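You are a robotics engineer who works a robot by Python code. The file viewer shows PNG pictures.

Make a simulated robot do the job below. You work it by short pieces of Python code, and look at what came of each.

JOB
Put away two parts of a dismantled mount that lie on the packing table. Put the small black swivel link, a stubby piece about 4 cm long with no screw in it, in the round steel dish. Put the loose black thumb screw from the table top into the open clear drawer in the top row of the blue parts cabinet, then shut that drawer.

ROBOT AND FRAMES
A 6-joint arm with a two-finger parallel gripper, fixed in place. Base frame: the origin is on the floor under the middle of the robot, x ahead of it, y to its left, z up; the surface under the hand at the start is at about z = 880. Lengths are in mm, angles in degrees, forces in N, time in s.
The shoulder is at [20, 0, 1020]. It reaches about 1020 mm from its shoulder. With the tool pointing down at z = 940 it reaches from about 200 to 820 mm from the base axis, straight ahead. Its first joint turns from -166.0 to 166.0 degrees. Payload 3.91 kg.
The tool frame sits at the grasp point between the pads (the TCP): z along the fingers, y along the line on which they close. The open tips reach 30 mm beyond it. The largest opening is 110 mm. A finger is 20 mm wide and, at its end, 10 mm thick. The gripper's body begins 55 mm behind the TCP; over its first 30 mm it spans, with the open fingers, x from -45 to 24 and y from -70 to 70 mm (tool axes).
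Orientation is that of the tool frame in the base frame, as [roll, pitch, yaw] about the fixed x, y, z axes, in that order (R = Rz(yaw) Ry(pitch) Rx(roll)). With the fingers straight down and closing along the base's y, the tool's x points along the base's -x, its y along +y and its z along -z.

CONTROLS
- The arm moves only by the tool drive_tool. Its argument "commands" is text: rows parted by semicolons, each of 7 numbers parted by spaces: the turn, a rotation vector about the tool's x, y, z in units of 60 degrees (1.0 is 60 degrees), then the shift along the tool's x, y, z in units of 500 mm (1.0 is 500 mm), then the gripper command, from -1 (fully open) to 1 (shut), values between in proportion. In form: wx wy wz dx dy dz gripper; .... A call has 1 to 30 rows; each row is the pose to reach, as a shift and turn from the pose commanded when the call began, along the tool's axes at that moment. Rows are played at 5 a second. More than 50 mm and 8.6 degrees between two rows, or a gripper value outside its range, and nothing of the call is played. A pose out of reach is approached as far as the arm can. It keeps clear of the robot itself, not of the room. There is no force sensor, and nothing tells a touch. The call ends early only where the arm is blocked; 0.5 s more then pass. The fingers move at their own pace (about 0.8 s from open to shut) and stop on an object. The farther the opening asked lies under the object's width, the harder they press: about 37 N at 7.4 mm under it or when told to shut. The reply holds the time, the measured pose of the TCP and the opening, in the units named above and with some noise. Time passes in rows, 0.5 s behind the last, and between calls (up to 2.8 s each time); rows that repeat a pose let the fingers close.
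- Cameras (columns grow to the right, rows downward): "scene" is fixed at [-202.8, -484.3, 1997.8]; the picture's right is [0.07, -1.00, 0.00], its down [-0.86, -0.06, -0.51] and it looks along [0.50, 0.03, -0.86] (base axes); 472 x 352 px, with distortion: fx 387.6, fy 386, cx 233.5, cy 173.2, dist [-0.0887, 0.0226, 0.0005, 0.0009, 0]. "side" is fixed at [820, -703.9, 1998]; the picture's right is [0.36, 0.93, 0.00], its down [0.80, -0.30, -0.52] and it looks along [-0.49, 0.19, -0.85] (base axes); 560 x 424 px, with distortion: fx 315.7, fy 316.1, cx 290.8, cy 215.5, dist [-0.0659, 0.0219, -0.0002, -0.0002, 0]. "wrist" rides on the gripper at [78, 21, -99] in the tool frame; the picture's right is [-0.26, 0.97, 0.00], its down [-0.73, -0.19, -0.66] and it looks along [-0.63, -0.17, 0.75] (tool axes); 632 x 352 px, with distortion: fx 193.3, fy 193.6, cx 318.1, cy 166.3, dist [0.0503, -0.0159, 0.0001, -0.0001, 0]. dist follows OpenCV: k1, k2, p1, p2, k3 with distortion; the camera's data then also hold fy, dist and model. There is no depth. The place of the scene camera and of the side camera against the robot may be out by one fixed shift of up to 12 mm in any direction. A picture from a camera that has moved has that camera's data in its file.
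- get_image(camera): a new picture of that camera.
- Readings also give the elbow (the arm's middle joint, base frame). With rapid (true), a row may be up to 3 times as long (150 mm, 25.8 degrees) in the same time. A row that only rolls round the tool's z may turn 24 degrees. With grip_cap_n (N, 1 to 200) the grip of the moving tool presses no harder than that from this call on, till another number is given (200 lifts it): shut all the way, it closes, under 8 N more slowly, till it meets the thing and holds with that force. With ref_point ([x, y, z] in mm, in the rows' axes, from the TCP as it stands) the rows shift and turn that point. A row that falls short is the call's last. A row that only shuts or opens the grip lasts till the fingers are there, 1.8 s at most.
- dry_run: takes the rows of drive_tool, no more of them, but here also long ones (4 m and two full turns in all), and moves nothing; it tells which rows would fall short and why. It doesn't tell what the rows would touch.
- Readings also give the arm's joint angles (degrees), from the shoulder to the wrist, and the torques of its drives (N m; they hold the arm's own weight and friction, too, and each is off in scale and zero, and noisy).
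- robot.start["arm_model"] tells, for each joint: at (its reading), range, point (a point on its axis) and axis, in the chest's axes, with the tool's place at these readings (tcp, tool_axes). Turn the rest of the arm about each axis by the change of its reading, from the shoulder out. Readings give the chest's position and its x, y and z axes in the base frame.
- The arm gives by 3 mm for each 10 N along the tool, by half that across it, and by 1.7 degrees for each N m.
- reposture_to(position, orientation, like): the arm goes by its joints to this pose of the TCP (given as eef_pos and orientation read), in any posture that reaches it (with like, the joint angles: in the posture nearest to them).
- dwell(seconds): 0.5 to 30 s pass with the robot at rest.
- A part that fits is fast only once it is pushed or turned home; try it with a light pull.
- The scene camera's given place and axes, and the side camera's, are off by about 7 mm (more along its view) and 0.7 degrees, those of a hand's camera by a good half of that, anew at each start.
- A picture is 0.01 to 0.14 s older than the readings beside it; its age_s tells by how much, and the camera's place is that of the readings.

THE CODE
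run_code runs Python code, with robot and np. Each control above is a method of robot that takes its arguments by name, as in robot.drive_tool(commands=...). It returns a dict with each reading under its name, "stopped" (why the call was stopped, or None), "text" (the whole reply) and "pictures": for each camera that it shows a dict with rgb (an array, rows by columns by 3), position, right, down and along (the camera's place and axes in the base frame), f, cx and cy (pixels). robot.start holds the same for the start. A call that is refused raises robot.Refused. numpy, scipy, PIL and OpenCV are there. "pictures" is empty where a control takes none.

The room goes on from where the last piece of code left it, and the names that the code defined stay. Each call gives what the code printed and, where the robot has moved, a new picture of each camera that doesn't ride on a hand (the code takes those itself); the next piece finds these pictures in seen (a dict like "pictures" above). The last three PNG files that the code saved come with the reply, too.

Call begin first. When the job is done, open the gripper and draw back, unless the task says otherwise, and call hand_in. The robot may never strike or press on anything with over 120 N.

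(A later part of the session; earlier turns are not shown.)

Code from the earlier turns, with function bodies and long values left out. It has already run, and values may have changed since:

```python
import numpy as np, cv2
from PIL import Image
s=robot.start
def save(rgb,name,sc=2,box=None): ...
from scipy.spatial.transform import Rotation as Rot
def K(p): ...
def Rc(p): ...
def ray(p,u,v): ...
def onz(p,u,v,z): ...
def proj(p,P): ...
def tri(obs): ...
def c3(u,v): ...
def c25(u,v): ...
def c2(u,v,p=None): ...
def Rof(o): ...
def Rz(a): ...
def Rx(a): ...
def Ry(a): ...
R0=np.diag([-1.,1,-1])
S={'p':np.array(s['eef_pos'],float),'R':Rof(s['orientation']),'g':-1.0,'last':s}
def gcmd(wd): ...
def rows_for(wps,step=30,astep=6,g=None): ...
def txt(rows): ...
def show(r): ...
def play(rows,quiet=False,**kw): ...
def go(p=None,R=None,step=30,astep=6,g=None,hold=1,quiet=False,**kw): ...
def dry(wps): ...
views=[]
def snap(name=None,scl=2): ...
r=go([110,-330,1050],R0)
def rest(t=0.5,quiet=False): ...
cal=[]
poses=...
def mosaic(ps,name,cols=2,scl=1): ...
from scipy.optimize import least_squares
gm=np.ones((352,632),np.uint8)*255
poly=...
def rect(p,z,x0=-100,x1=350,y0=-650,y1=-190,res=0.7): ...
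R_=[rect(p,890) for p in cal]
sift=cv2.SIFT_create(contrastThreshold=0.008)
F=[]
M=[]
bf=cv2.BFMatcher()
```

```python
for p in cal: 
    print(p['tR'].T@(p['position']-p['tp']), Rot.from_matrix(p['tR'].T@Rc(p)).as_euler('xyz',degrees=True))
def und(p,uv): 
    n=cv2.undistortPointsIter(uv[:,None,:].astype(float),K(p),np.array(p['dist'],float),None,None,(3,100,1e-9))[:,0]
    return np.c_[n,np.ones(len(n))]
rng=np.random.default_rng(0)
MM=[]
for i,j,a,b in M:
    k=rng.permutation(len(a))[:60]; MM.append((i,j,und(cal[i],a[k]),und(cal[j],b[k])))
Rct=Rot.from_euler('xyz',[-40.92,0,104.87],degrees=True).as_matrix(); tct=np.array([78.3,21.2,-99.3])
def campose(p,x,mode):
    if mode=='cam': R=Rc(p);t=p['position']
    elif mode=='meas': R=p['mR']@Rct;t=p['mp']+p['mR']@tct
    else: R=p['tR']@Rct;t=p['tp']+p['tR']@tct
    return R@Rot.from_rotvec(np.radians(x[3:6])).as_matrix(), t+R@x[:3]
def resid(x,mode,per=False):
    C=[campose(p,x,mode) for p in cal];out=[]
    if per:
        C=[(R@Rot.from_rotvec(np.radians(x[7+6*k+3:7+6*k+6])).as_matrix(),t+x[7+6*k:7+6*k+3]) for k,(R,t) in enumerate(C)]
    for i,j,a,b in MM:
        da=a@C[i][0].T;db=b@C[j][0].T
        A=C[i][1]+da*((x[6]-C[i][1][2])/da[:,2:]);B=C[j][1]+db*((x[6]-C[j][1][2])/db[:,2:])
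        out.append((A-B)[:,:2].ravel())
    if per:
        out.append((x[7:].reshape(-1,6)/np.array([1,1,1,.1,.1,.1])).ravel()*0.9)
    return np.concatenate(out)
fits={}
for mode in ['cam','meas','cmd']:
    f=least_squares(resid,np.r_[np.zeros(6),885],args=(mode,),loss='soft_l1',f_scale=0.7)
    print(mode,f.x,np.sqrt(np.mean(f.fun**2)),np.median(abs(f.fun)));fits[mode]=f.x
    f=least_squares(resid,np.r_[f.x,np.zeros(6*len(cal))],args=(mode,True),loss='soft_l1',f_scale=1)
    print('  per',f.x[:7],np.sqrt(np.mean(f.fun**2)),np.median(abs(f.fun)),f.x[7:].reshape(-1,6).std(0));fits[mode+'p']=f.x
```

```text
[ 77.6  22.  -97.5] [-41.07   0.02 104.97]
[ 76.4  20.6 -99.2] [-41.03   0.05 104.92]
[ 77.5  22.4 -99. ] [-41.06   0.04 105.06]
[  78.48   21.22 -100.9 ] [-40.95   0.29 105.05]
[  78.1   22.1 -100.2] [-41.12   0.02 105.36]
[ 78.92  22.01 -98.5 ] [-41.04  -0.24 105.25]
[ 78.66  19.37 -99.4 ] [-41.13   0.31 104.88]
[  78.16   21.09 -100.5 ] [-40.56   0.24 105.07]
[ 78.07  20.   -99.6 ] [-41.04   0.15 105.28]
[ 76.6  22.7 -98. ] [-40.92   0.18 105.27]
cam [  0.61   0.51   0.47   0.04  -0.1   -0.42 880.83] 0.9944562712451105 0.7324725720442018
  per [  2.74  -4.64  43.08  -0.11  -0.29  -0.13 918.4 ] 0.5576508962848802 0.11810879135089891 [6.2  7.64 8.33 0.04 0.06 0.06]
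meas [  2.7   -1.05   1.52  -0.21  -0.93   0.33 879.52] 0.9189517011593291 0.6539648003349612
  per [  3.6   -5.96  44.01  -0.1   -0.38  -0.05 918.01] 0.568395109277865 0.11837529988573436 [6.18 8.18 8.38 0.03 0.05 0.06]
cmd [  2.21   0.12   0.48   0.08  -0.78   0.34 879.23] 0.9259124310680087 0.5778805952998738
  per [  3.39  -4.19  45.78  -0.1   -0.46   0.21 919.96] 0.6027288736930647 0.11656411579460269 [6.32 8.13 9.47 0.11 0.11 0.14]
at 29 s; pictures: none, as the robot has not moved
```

```python
def resid(x,mode,per=False):
    C=[campose(p,x,mode) for p in cal];out=[]
    if per:
        C=[(R@Rot.from_rotvec(np.radians(x[7+6*k+3:7+6*k+6])).as_matrix(),t+x[7+6*k:7+6*k+3]) for k,(R,t) in enumerate(C)]
    for i,j,a,b in MM:
        da=a@C[i][0].T
        A=C[i][1]+da*((x[6]-C[i][1][2])/da[:,2:]);c=(A-C[j][1])@C[j][0]
        out.append(((c[:,:2]/c[:,2:]-b[:,:2])*193).ravel())
    if per:
        out.append((x[7:].reshape(-1,6)/np.array([1,1,1,.1,.1,.1])).ravel()*0.3)
    return np.concatenate(out)
for mode in ['cam','meas','cmd']:
    f=least_squares(resid,np.r_[fits[mode],np.zeros(6*len(cal))],args=(mode,True),loss='soft_l1',f_scale=0.5)
    print(mode,'  per',f.x[:7],np.sqrt(np.mean(f.fun**2)),np.median(abs(f.fun)),f.x[7:].reshape(-1,6).std(0));fits[mode+'p']=f.x
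```

```text
cam   per [  0.79   0.02   0.43  -0.15  -0.07  -0.23 881.73] 0.2903363331679526 0.16755461250652603 [0.57 0.83 0.34 0.09 0.11 0.06]
meas   per [  0.76  -0.3    1.4   -0.15  -0.1   -0.18 879.96] 0.2905484172175904 0.16774534313363149 [0.49 0.73 0.45 0.1  0.12 0.08]
cmd   per [  1.16   0.39  -0.34  -0.25  -0.1    0.04 880.37] 0.29320968749883103 0.16812099913402984 [0.45 0.51 0.98 0.22 0.23 0.14]
at 29 s; pictures: none, as the robot has not moved
```

```python
X=fits['camp']
def fix(p,k=None):
    R,t=campose(p,X,'cam')
    if k is not None:
        R=R@Rot.from_rotvec(np.radians(X[7+6*k+3:7+6*k+6])).as_matrix();t=t+X[7+6*k:7+6*k+3]
    q=dict(p);q['position']=t;q['right'],q['down'],q['along']=R.T;return q
cf=[fix(p,k) for k,p in enumerate(cal)]
def plan(p,c,z,half=35,res=0.2,gam=0.6,grid=10):
    im,m,_,_=rect(p,z,c[0]-half,c[0]+half,c[1]-half,c[1]+half,res)
    im=(255*(im/255.)**gam).astype(np.uint8)[::-1].copy()   # x right, y up
    n=im.shape[0]
    for a in np.arange(-(half//grid)*grid,half+1,grid):
        for b in np.arange(-(half//grid)*grid,half+1,grid):
            cv2.circle(im,(int((a+half)/res),int(n-1-(b+half)/res)),2 if (a or b) else 4,(255,0,0),-1)
    return im
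def tile(ims,name,cols=4):
    ims=list(ims)
    while len(ims)%cols: ims.append(np.zeros_like(ims[0]))
    save(np.vstack([np.hstack(ims[i:i+cols]) for i in range(0,len(ims),cols)]),name,1)
tile([plan(cf[k],(105,-270),889) for k in (0,1,2,3,4,5,6,8)],'a.png')
tile([plan(cf[k],(50,-390),889) for k in (0,1,2,3,5,6,7,8)],'b.png')
```

```text
at 29 s; pictures: a.png, b.png
```

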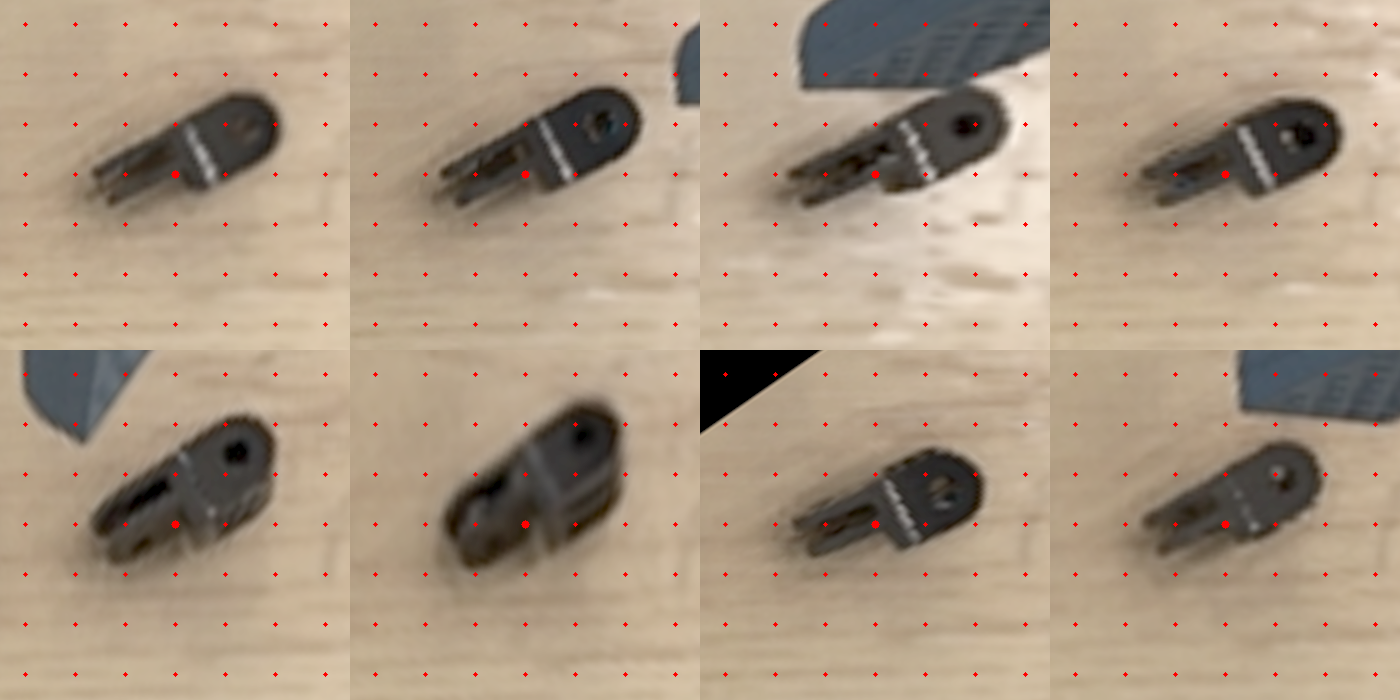

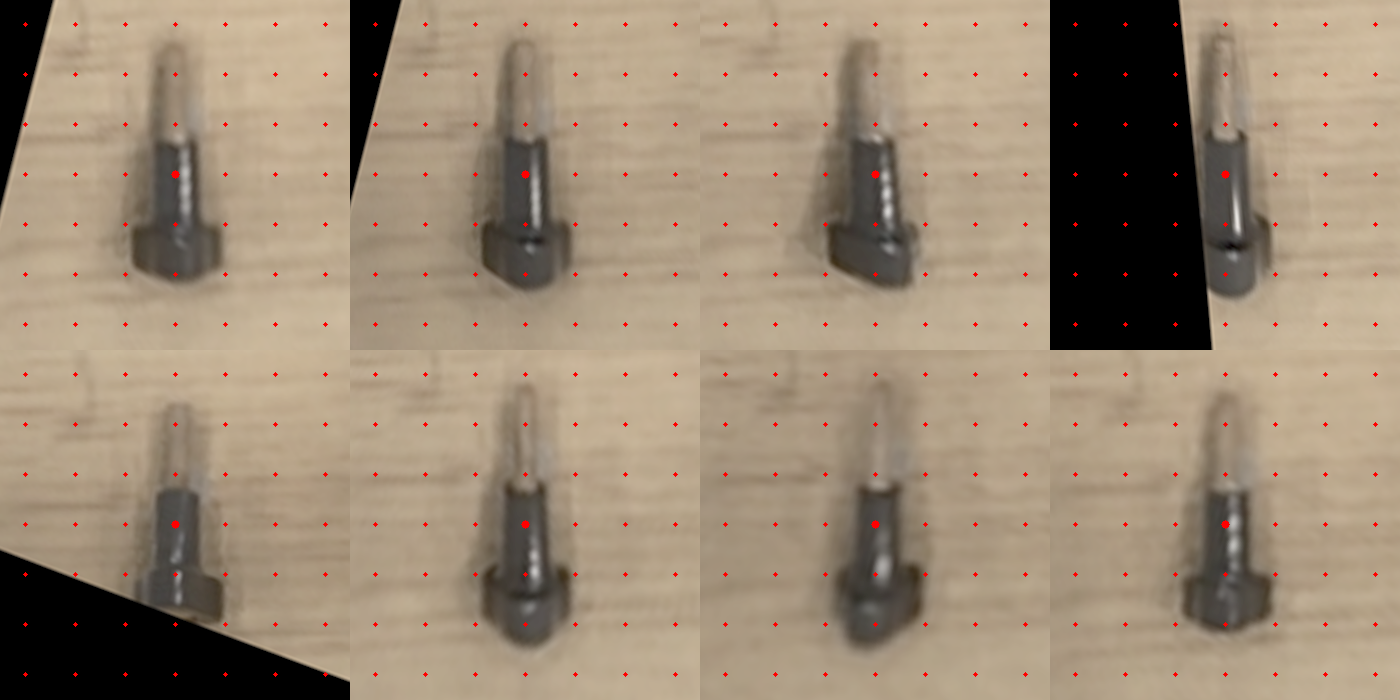

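```python
RL=Rz(27)@R0
go([110,-265,1000],RL,g=gcmd(50),quiet=True)
go([110,-265,945],RL,step=20); rest()
def overlay(p,name,pts=(),scl=4,box=(200,40,440,240),fing=True):
    q=fix(p); im=cv2.resize(np.asarray(p['rgb']),None,fx=scl,fy=scl,interpolation=cv2.INTER_CUBIC)
    im=(255*(im/255.)**0.7).astype(np.uint8)
    def d(P,c):
        for u,v in proj(q,P): cv2.circle(im,(int((u+.5)*scl),int((v+.5)*scl)),3,c,-1)
    if fing:
        wd=S['last']['width']/2
        T=np.array([[a,b*wd,30] for a in(-10,10) for b in (-1,1)]+[[0,0,30],[0,0,0]],float)
        d((T-tct)@Rct@Rc(p).T+p['position'],(255,0,0))
    if len(pts): d(pts,(0,255,0))
    Image.fromarray(im).crop([int(b*scl) for b in box]).save(name)
p=snap(); overlay(p,'a.png',[[110,-265,889]])
tile([plan(fix(p),(110,-265),z) for z in (881,889,896)],'b.png',3)
```

```text
t 31.0 pos [111.1, -265.2, 945.0] ori [-179.9, 0.1, -153.0] w 49.9 J [71.1, 4.7, 0.0, 127.5, 0.1, 47.8, -98.2] stopped None | err [ 1.1 -0.2  0. ]
t 31.5 pos [111.0, -265.2, 944.9] ori [-179.9, 0.0, -153.0] w 49.9 J [71.2, 4.7, 0.0, 127.5, 0.1, 47.8, -98.2] stopped None | err [ 1.  -0.2 -0.1]
at 32 s; pictures: scene, side, a.png, b.png
```

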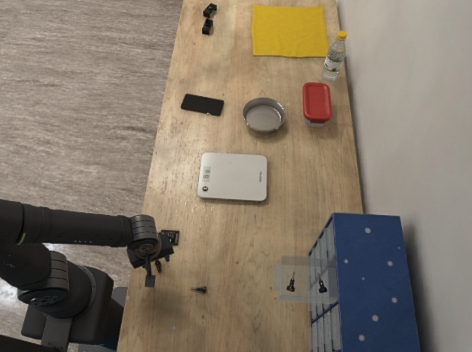

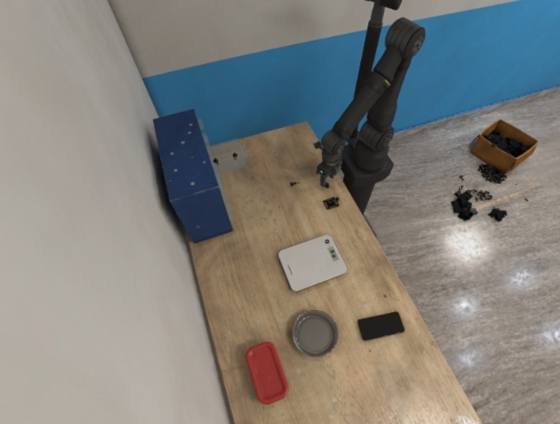

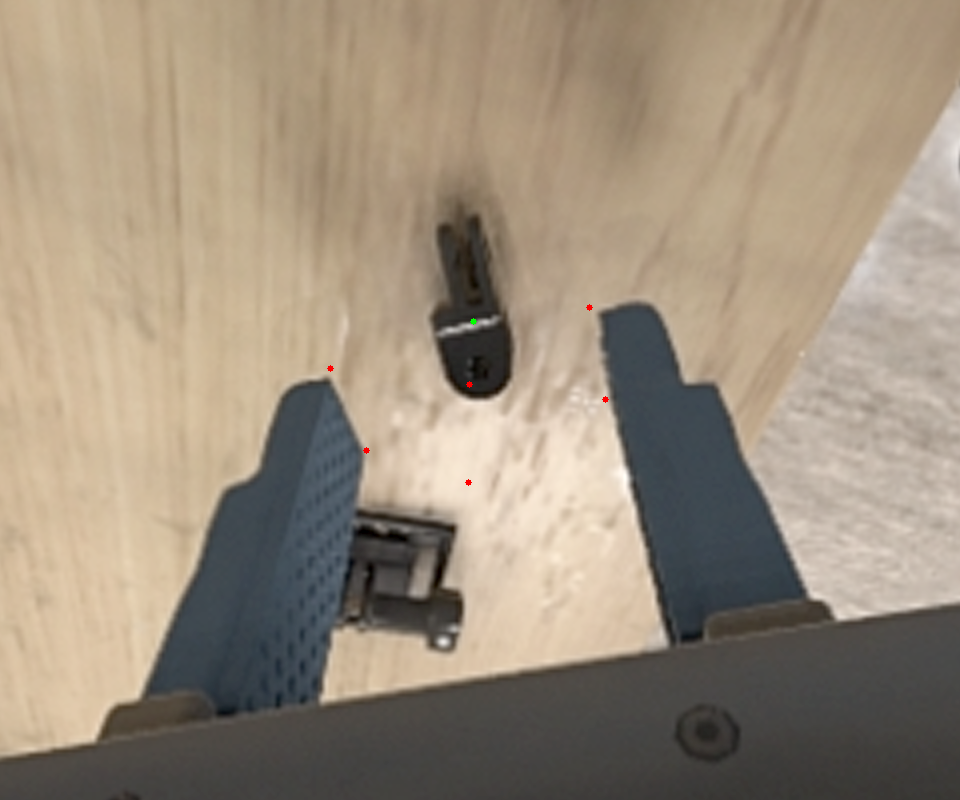

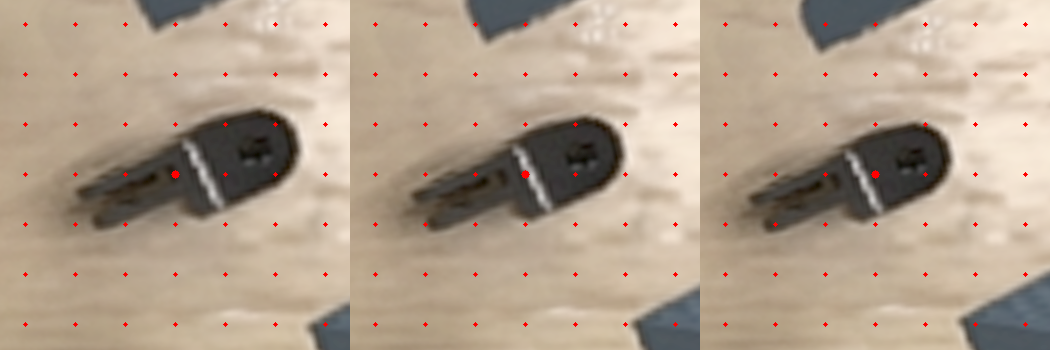

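```python
go([110,-265.3,914.5],step=8); p=snap(); overlay(p,'a.png')
go(g=1,hold=6,grip_cap_n=20); p=snap(); overlay(p,'b.png')
go([110,-265.3,960],step=12); p=snap(); overlay(p,'c.png')
```

```text
t 32.7 pos [111.4, -265.2, 914.8] ori [-179.9, 0.0, -153.0] w 49.9 J [71.0, 9.4, 0.0, 129.4, 0.1, 41.3, -98.1] stopped None | err [1.4 0.1 0.3]
t 35.9 pos [111.4, -265.2, 914.9] ori [-179.9, 0.0, -153.0] w 14.9 J [71.0, 9.3, 0.0, 129.4, 0.1, 41.3, -98.1] stopped None | err [1.4 0.1 0.4]
t 37.1 pos [112.0, -266.2, 962.3] ori [-179.9, 0.0, -153.0] w 14.9 J [70.9, 2.5, 0.0, 126.2, 0.1, 51.2, -98.0] stopped None | err [ 2.  -0.9  2.3]
at 37 s; pictures: scene, side, a.png, b.png, c.png
```

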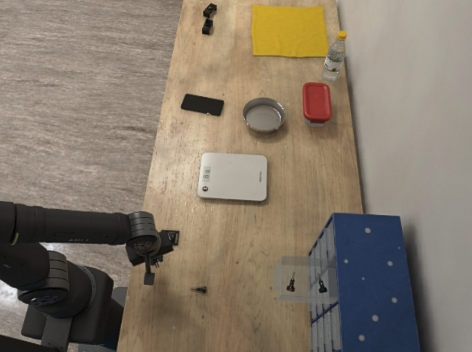

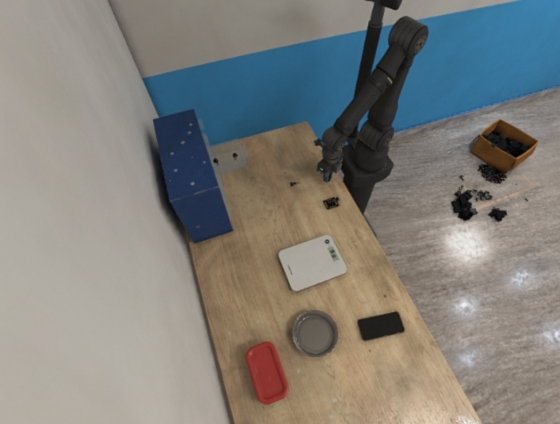

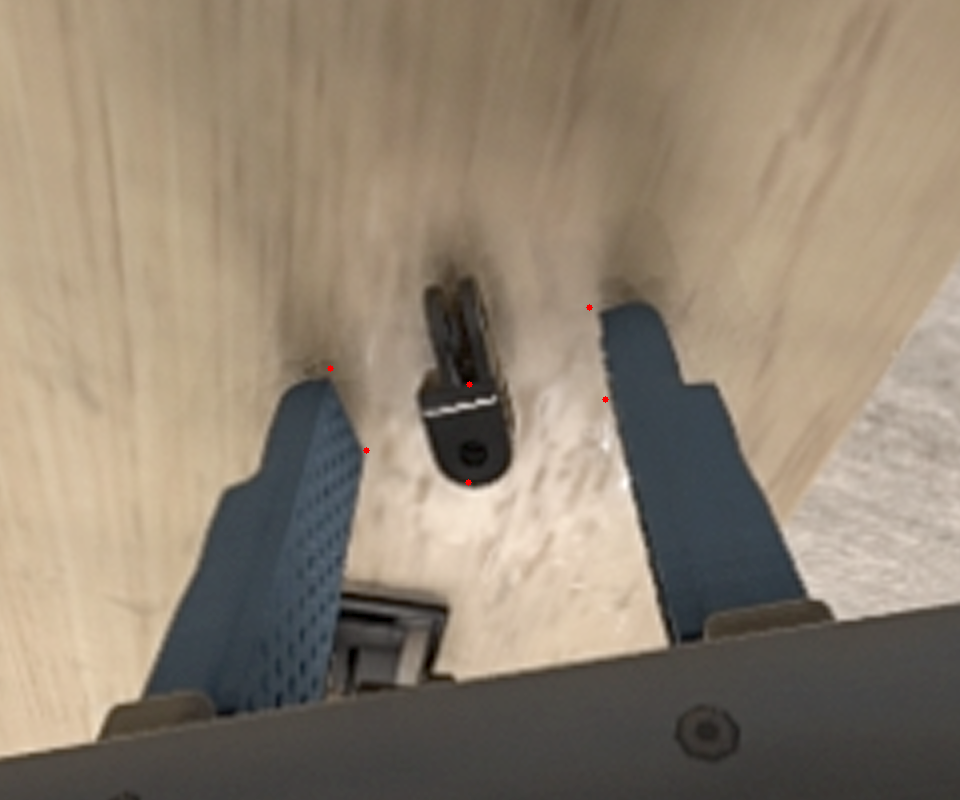

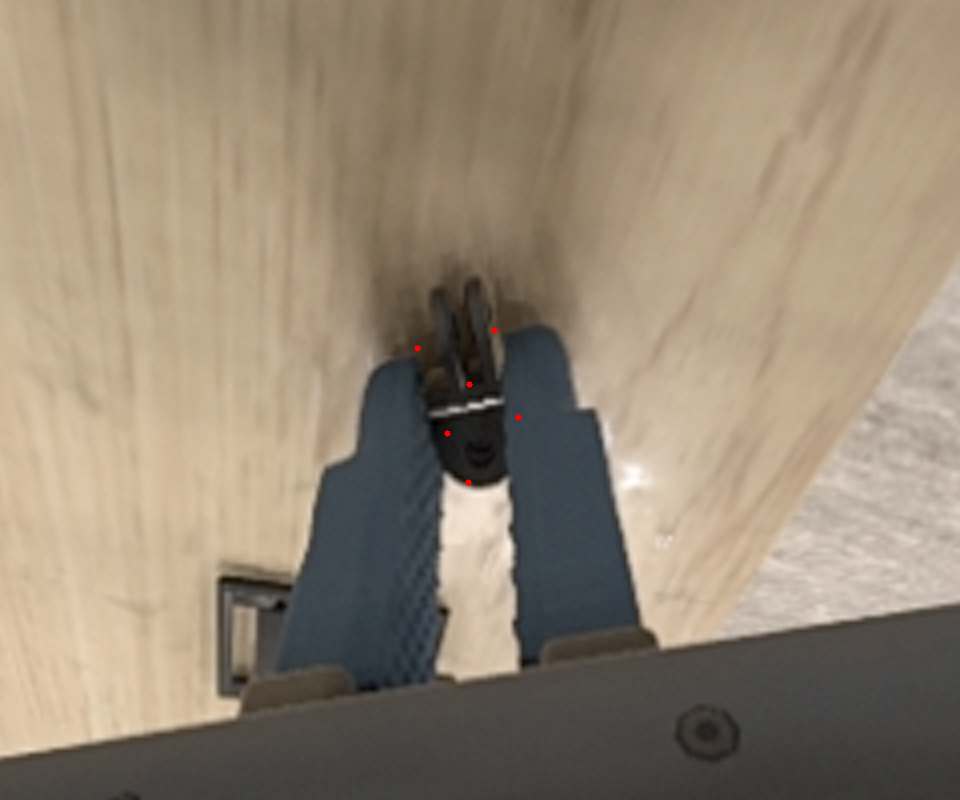

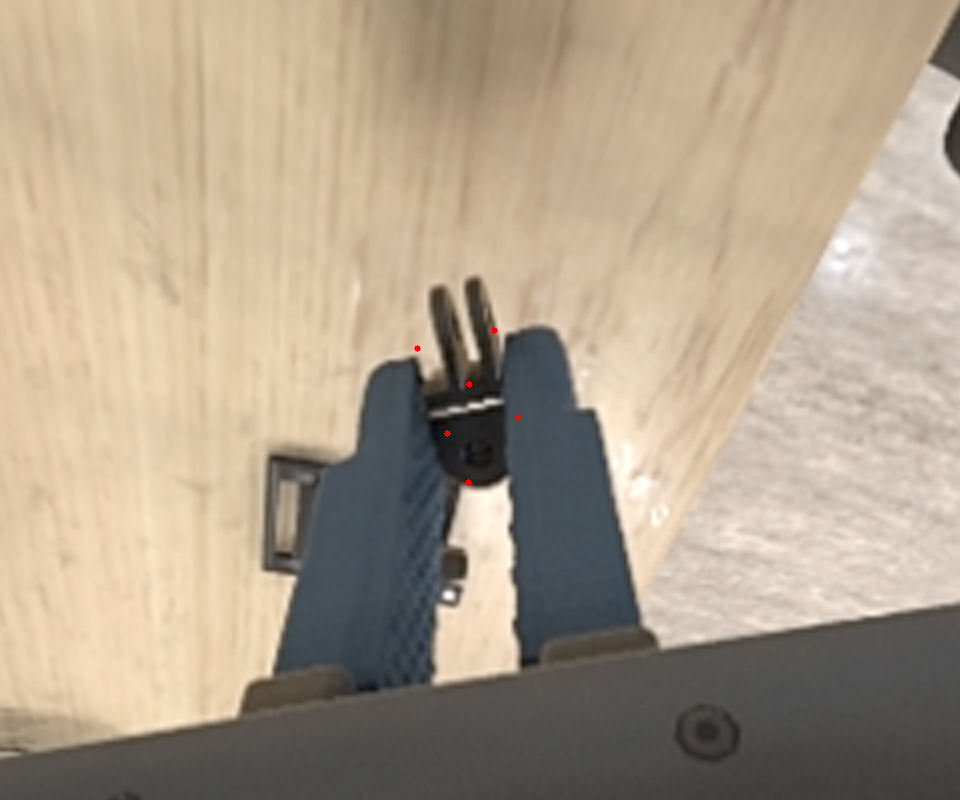

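```python
go([120,-275,1050],quiet=True)
RD=Rz(-40)@R0
go([400,-380,1050],Rz(-10)@R0,quiet=True);rest(quiet=True); d1=snap()
go([560,-470,1040],RD);rest(quiet=True); d2=snap('a.png')
save(d1['rgb'],'b.png',2)
for t in (0,10,20):
    dry([([660,-550,990],Rz(-40)@Ry(-t)@R0),([660,-550,918],Rz(-40)@Ry(-t)@R0)])
```

```text
t 43.3 pos [560.2, -468.1, 1039.1] ori [179.7, 0.1, 140.0] w 14.9 J [40.9, 52.9, 0.0, 40.4, 0.3, 86.6, -1.1] stopped None | err [ 0.2  1.9 -0.9]
would fall short: row 1, 2 (row 1: joint 3 at its end (1 is at the shoulder); short by 52.0 mm and 0.0 degrees; no clear posture reaches the last pose from here; it does with the tool turned by [-19.0, -23.0, 0.0] degrees about the base axes)
would fall short: row 1 (row 1: joint 3 at its end (1 is at the shoulder); short by 10.0 mm and 0.0 degrees; another posture of the arm reaches the last pose)
every row is in reach
at 44 s; pictures: scene, side, a.png, b.png
```

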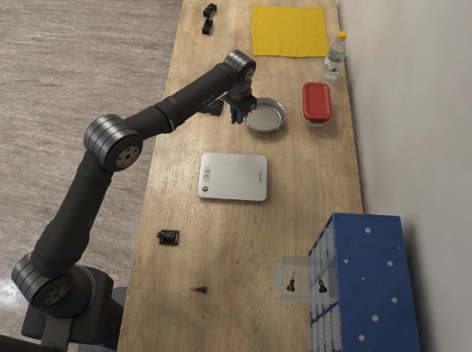

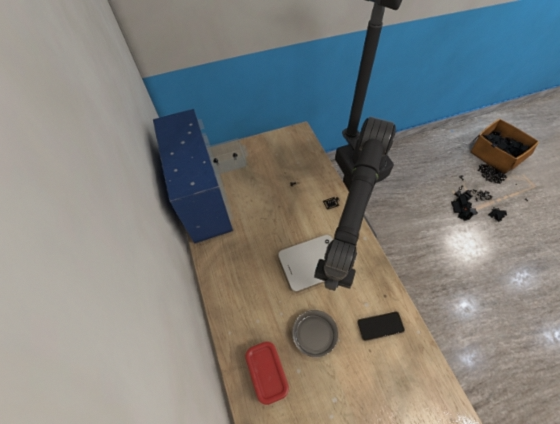

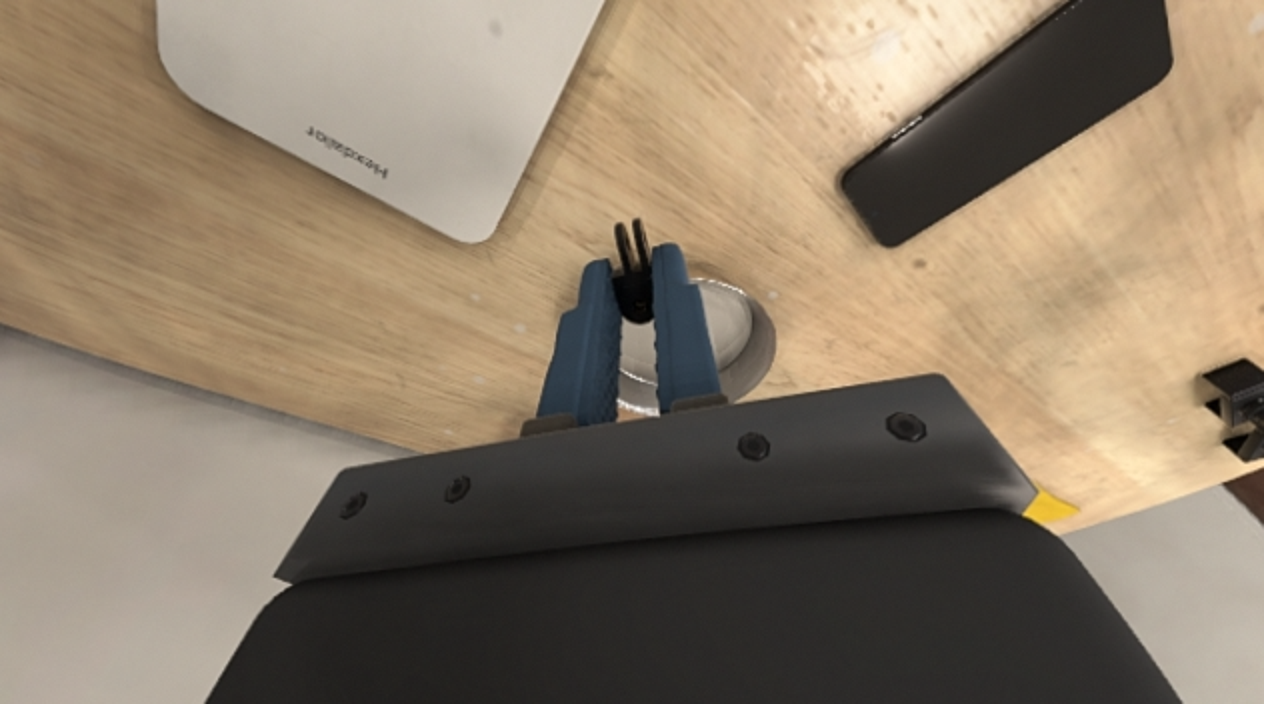

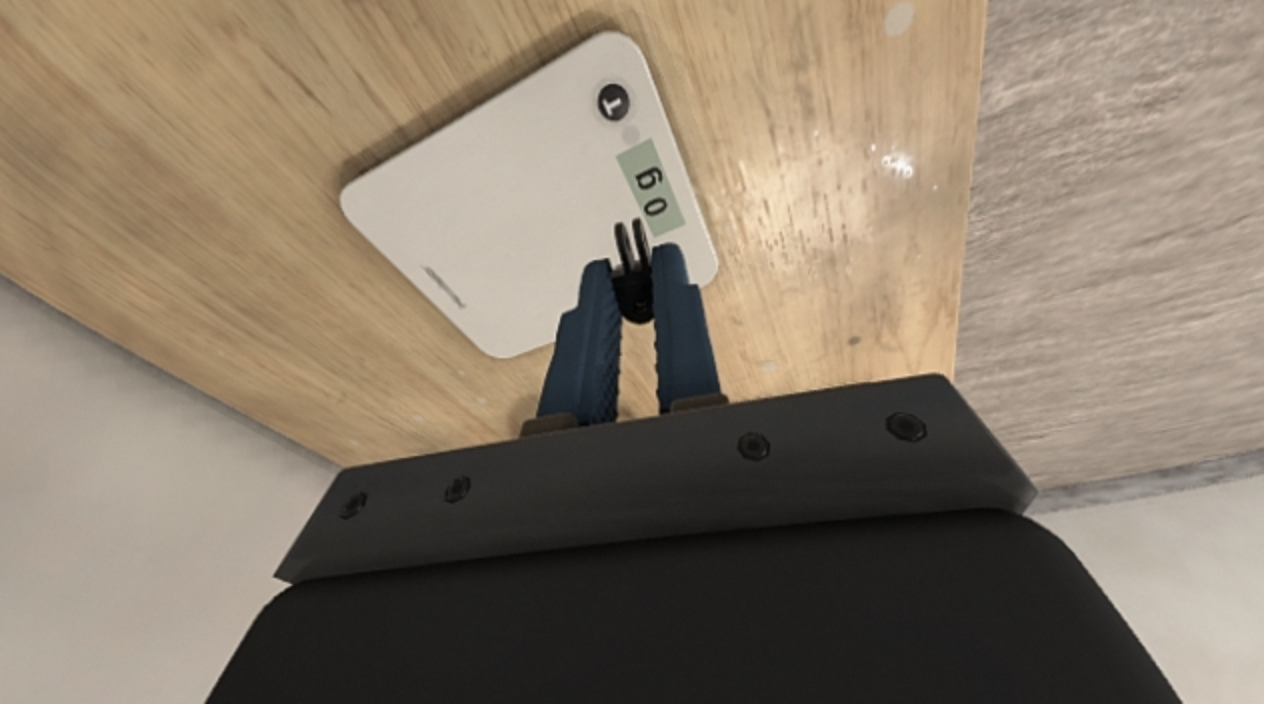

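```python
RD=Rz(-40)@Ry(-18)@R0
go([660,-480,1030],RD,quiet=True);rest(); d3=snap()
go([600,-570,1030],RD,quiet=True);rest(); d4=snap()
go([645,-535,1010],RD,quiet=True);rest(); d5=snap()
mosaic([d2,d3,d4,d5],'a.png',2,1.2)
tile([plan(fix(p),(660,-550),z,half=100,res=0.6,gam=1,grid=20) for z in (883,920) for p in (d2,d3,d4,d5)],'b.png',4)
```

```text
t 45.5 pos [658.8, -480.3, 1030.8] ori [179.5, 18.0, 139.7] w 14.9 J [36.7, 57.5, 0.0, 34.7, -0.7, 69.8, 3.7] stopped None | err [-1.2 -0.3  0.8]
t 47.3 pos [598.2, -570.4, 1032.5] ori [179.6, 18.1, 139.9] w 14.9 J [45.1, 60.2, 0.0, 29.4, 1.9, 72.4, -5.1] stopped None | err [-1.8 -0.4  2.5]
t 48.8 pos [644.9, -536.1, 1011.6] ori [179.6, 18.1, 139.9] w 14.9 J [40.7, 62.9, 0.0, 27.2, 0.5, 71.8, -0.6] stopped None | err [-0.1 -1.1  1.6]
at 49 s; pictures: scene, side, a.png, b.png
```

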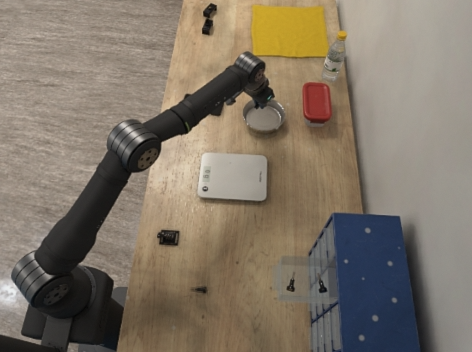

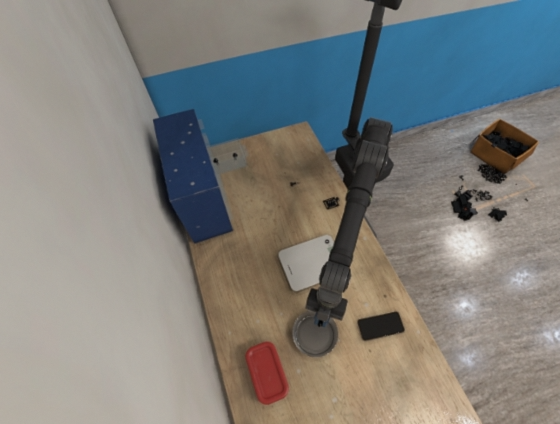

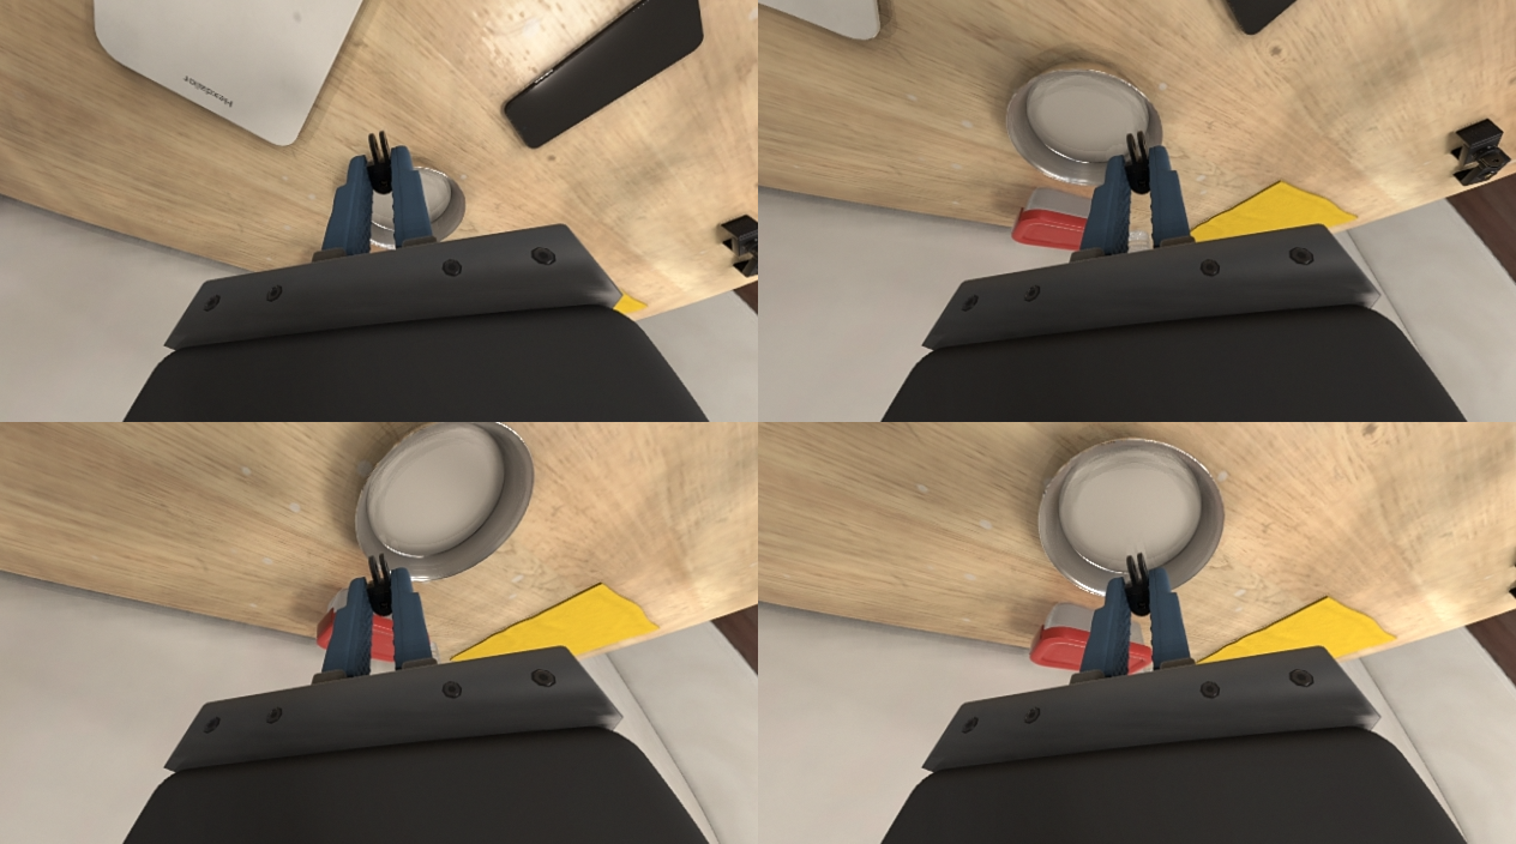

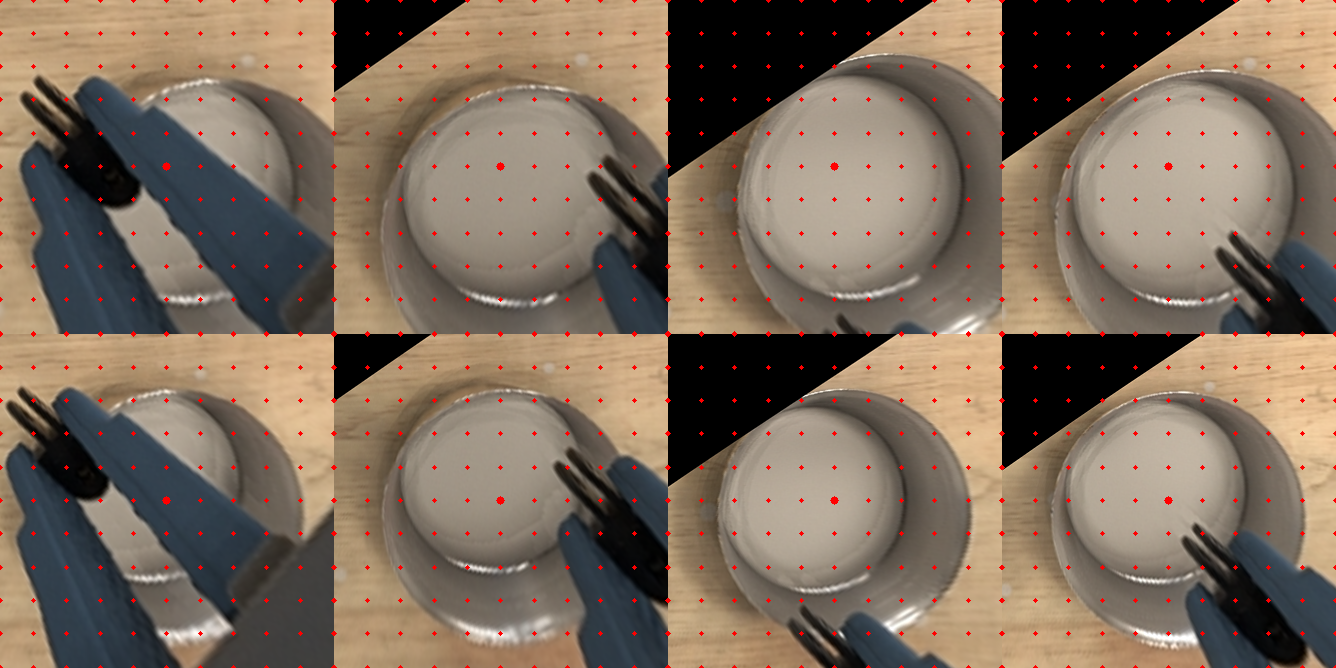

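```python
RD=Rz(-40)@Ry(-15)@R0
dry([([652,-548,980],RD),([652,-548,920],RD)])
go([652,-548,960],RD,step=15)
go([652,-548,930],RD,step=8); p=snap(); overlay(p,'a.png',box=(160,0,480,260),scl=3)
print(S['last']['joint torques'])
```

```text
every row is in reach
t 50.1 pos [655.2, -549.6, 964.9] ori [179.9, 15.4, 139.8] w 14.9 J [41.0, 69.9, 0.0, 20.3, 0.3, 74.5, -0.8] stopped None | err [ 3.2 -1.6  4.9]
t 51.3 pos [652.3, -547.0, 932.7] ori [179.9, 15.4, 139.8] w 14.9 J [41.0, 70.3, 0.0, 24.0, 0.3, 70.3, -0.8] stopped None | err [0.3 1.  2.7]
[0.06, -33.63, 0.03, -10.24, -0.03, -0.37, 0.03]
at 51 s; pictures: scene, side, a.png
```

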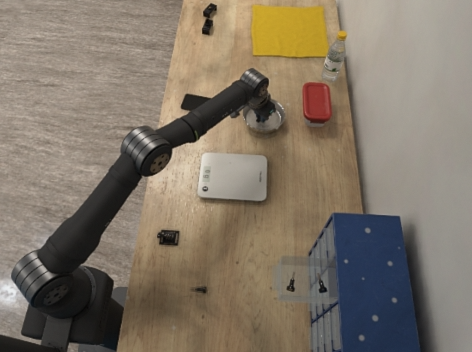

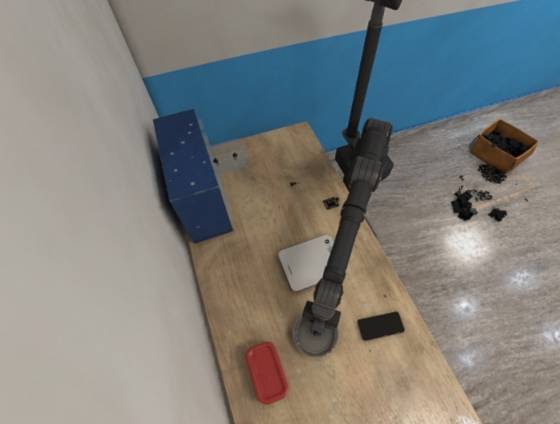

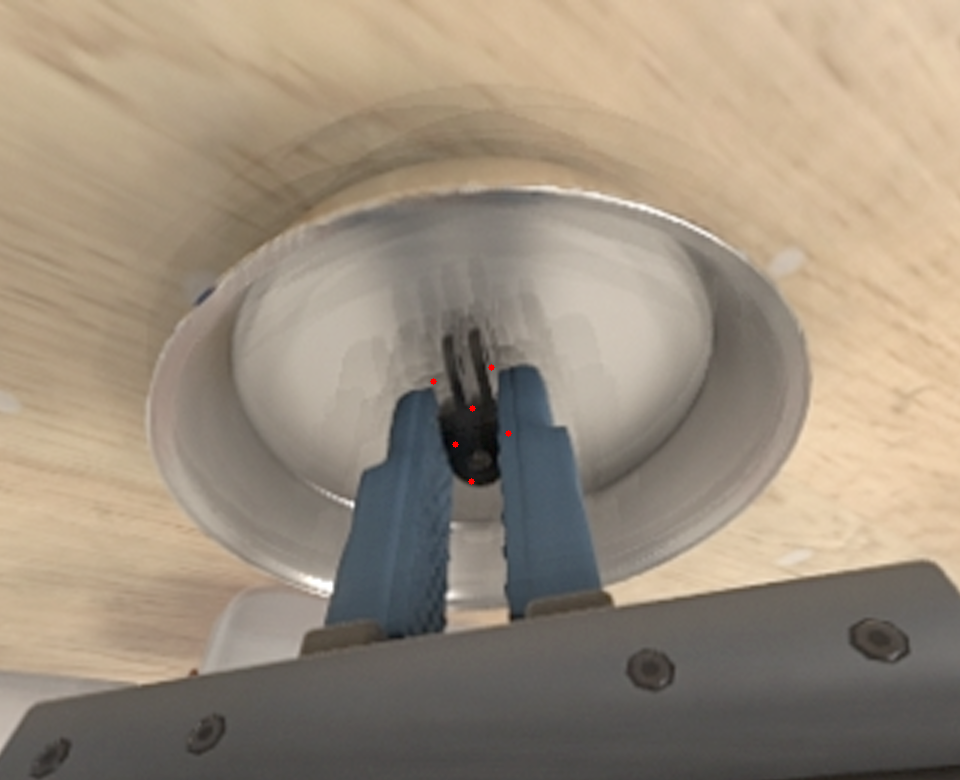

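```python
go([652,-548,919.5],step=4); print(S['last']['joint torques']); p=snap(); overlay(p,'a.png',box=(160,0,480,260),scl=3,fing=False)
go(g=gcmd(40),hold=5); p=snap(); overlay(p,'b.png',box=(160,0,480,260),scl=3,fing=False)
go([645,-542,965],step=12,quiet=True)
go([620,-520,1020]); p=snap(); overlay(p,'c.png',box=(160,0,480,260),scl=3,fing=False)
```

```text
!!! time_s: 52.5
eef_pos: [654.3, -550.4, 927.4]
orientation: [180.0, 15.5, 139.8]
width: 14.9
joint angles: [40.9, 71.1, 0.0, 23.1, 0.2, 70.3, -0.8]
joint torques: [-0.02, -25.48, 0.15, -4.86, -0.09, 0.8, 0.04]
elbow: [313.2, -254.3, 1183.2]
joints allow a turn about the tool's z of: [170.0, -170.0]
chest position: [-0.4, -0.7, 1020.2]
chest axes: [[1.0, 0.0, 0.0001], [0.0, 1.0, -0.0001], [-0.0001, 0.0001, 1.0]]
t 52.5 pos [654.3, -550.4, 927.4] ori [180.0, 15.5, 139.8] w 14.9 J [40.9, 71.1, 0.0, 23.1, 0.2, 70.3, -0.8] stopped None | err [ 2.3 -2.4  7.9]
Traceback (most recent call last):
  File "code14", line 2, in <module>
    go([652,-548,919.5],step=4); print(S['last']['joint torques']); p=snap(); overlay(p,'a.png',box=(160,0,480,260),scl=3,fing=False)
    ~~^^^^^^^^^^^^^^^^^^^^^^^^^
  File "code3", line 40, in go
    return play(rows,quiet,**kw)
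  File "code3", line 34, in play
    print('!!!',r['text']);show(r);raise RuntimeError('short')
                                   ^^^^^^^^^^^^^^^^^^^^^^^^^^^
RuntimeError: short
at 53 s; pictures: scene, side
```

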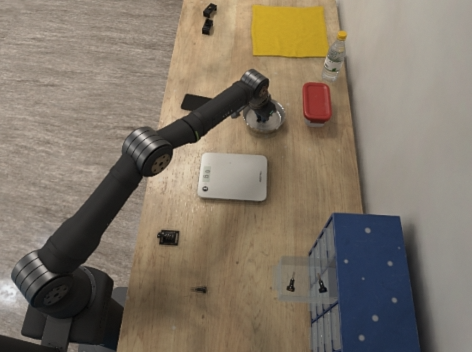

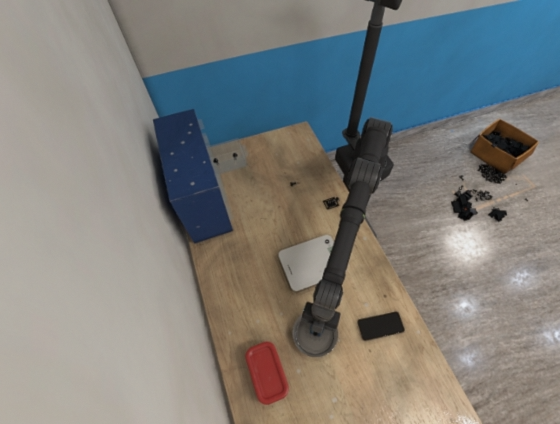

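```python
p=snap(); overlay(p,'a.png',box=(160,0,480,260),scl=3,fing=False); overlay(p,'b.png',box=(270,80,370,180),scl=8,fing=False)
save(seen['side']['rgb'],'c.png',8,(270,280,360,370))
```

```text
at 53 s; pictures: a.png, b.png, c.png
```

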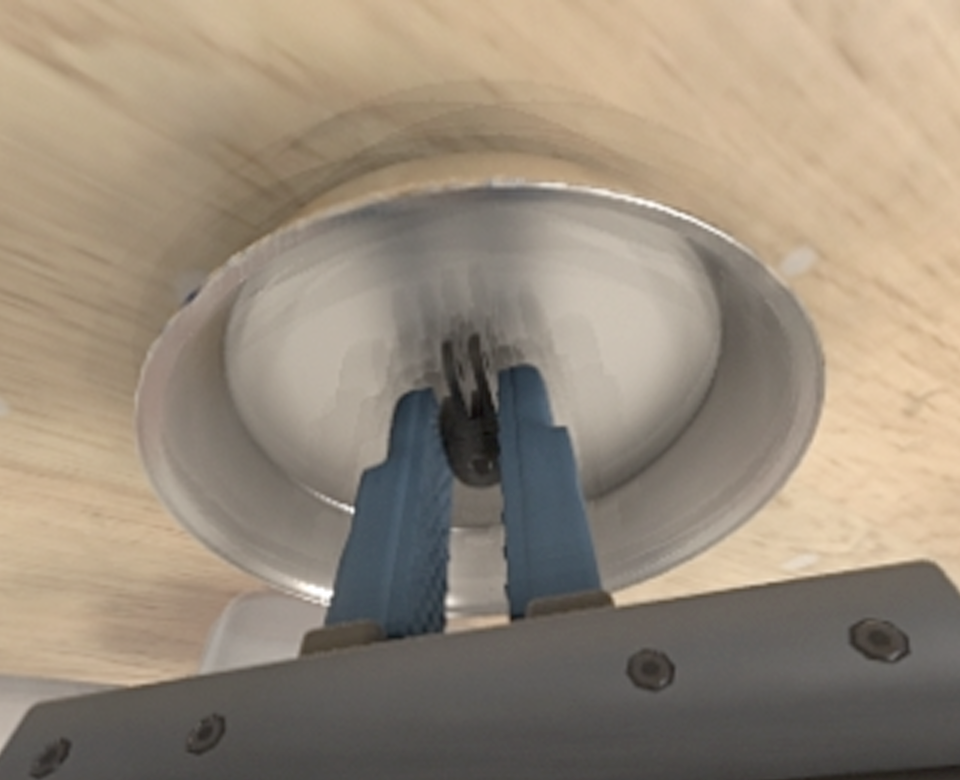

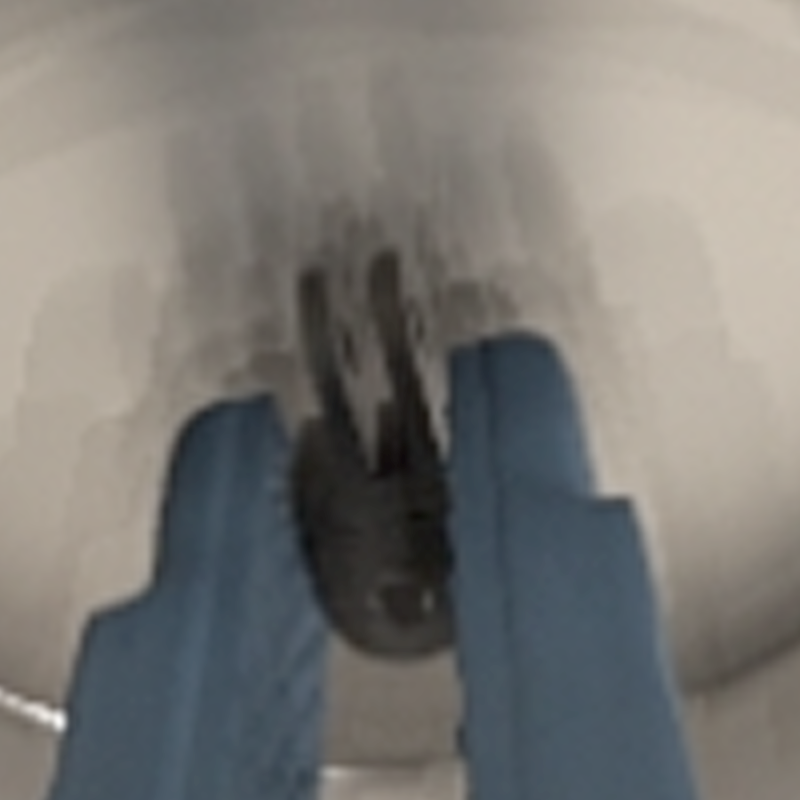

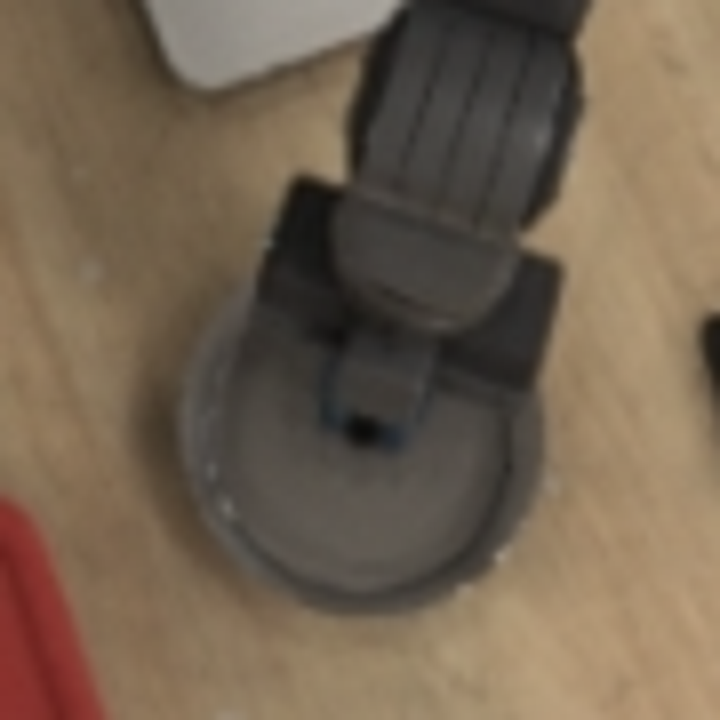

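```python
go([653,-549,925],step=4); print(S['last']['joint torques'])
go(g=gcmd(40),hold=5); p=snap(); overlay(p,'a.png',box=(160,0,480,260),scl=3,fing=False)
go([646,-543,965],step=12,quiet=True)
go([630,-528,1010]); p=snap(); overlay(p,'b.png',box=(160,0,480,260),scl=3,fing=False)
```

```text
t 53.4 pos [654.4, -549.7, 929.0] ori [180.0, 15.1, 139.8] w 14.9 J [41.0, 71.6, 0.0, 22.1, 0.2, 71.2, -0.8] stopped None | err [ 1.4 -0.7  4. ]
[0.37, -33.07, 0.43, -8.95, -0.18, -0.16, 0.03]
t 54.9 pos [653.9, -549.6, 928.1] ori [180.0, 15.1, 139.8] w 39.8 J [41.0, 71.6, 0.0, 22.2, 0.2, 71.1, -0.8] stopped None | err [ 0.9 -0.6  3.1]
t 57.1 pos [632.3, -528.9, 1012.4] ori [180.0, 15.2, 139.8] w 39.8 J [40.9, 61.7, 0.0, 29.0, 0.1, 74.1, -0.7] stopped None | err [ 2.3 -0.9  2.4]
at 57 s; pictures: scene, side, a.png, b.png
```

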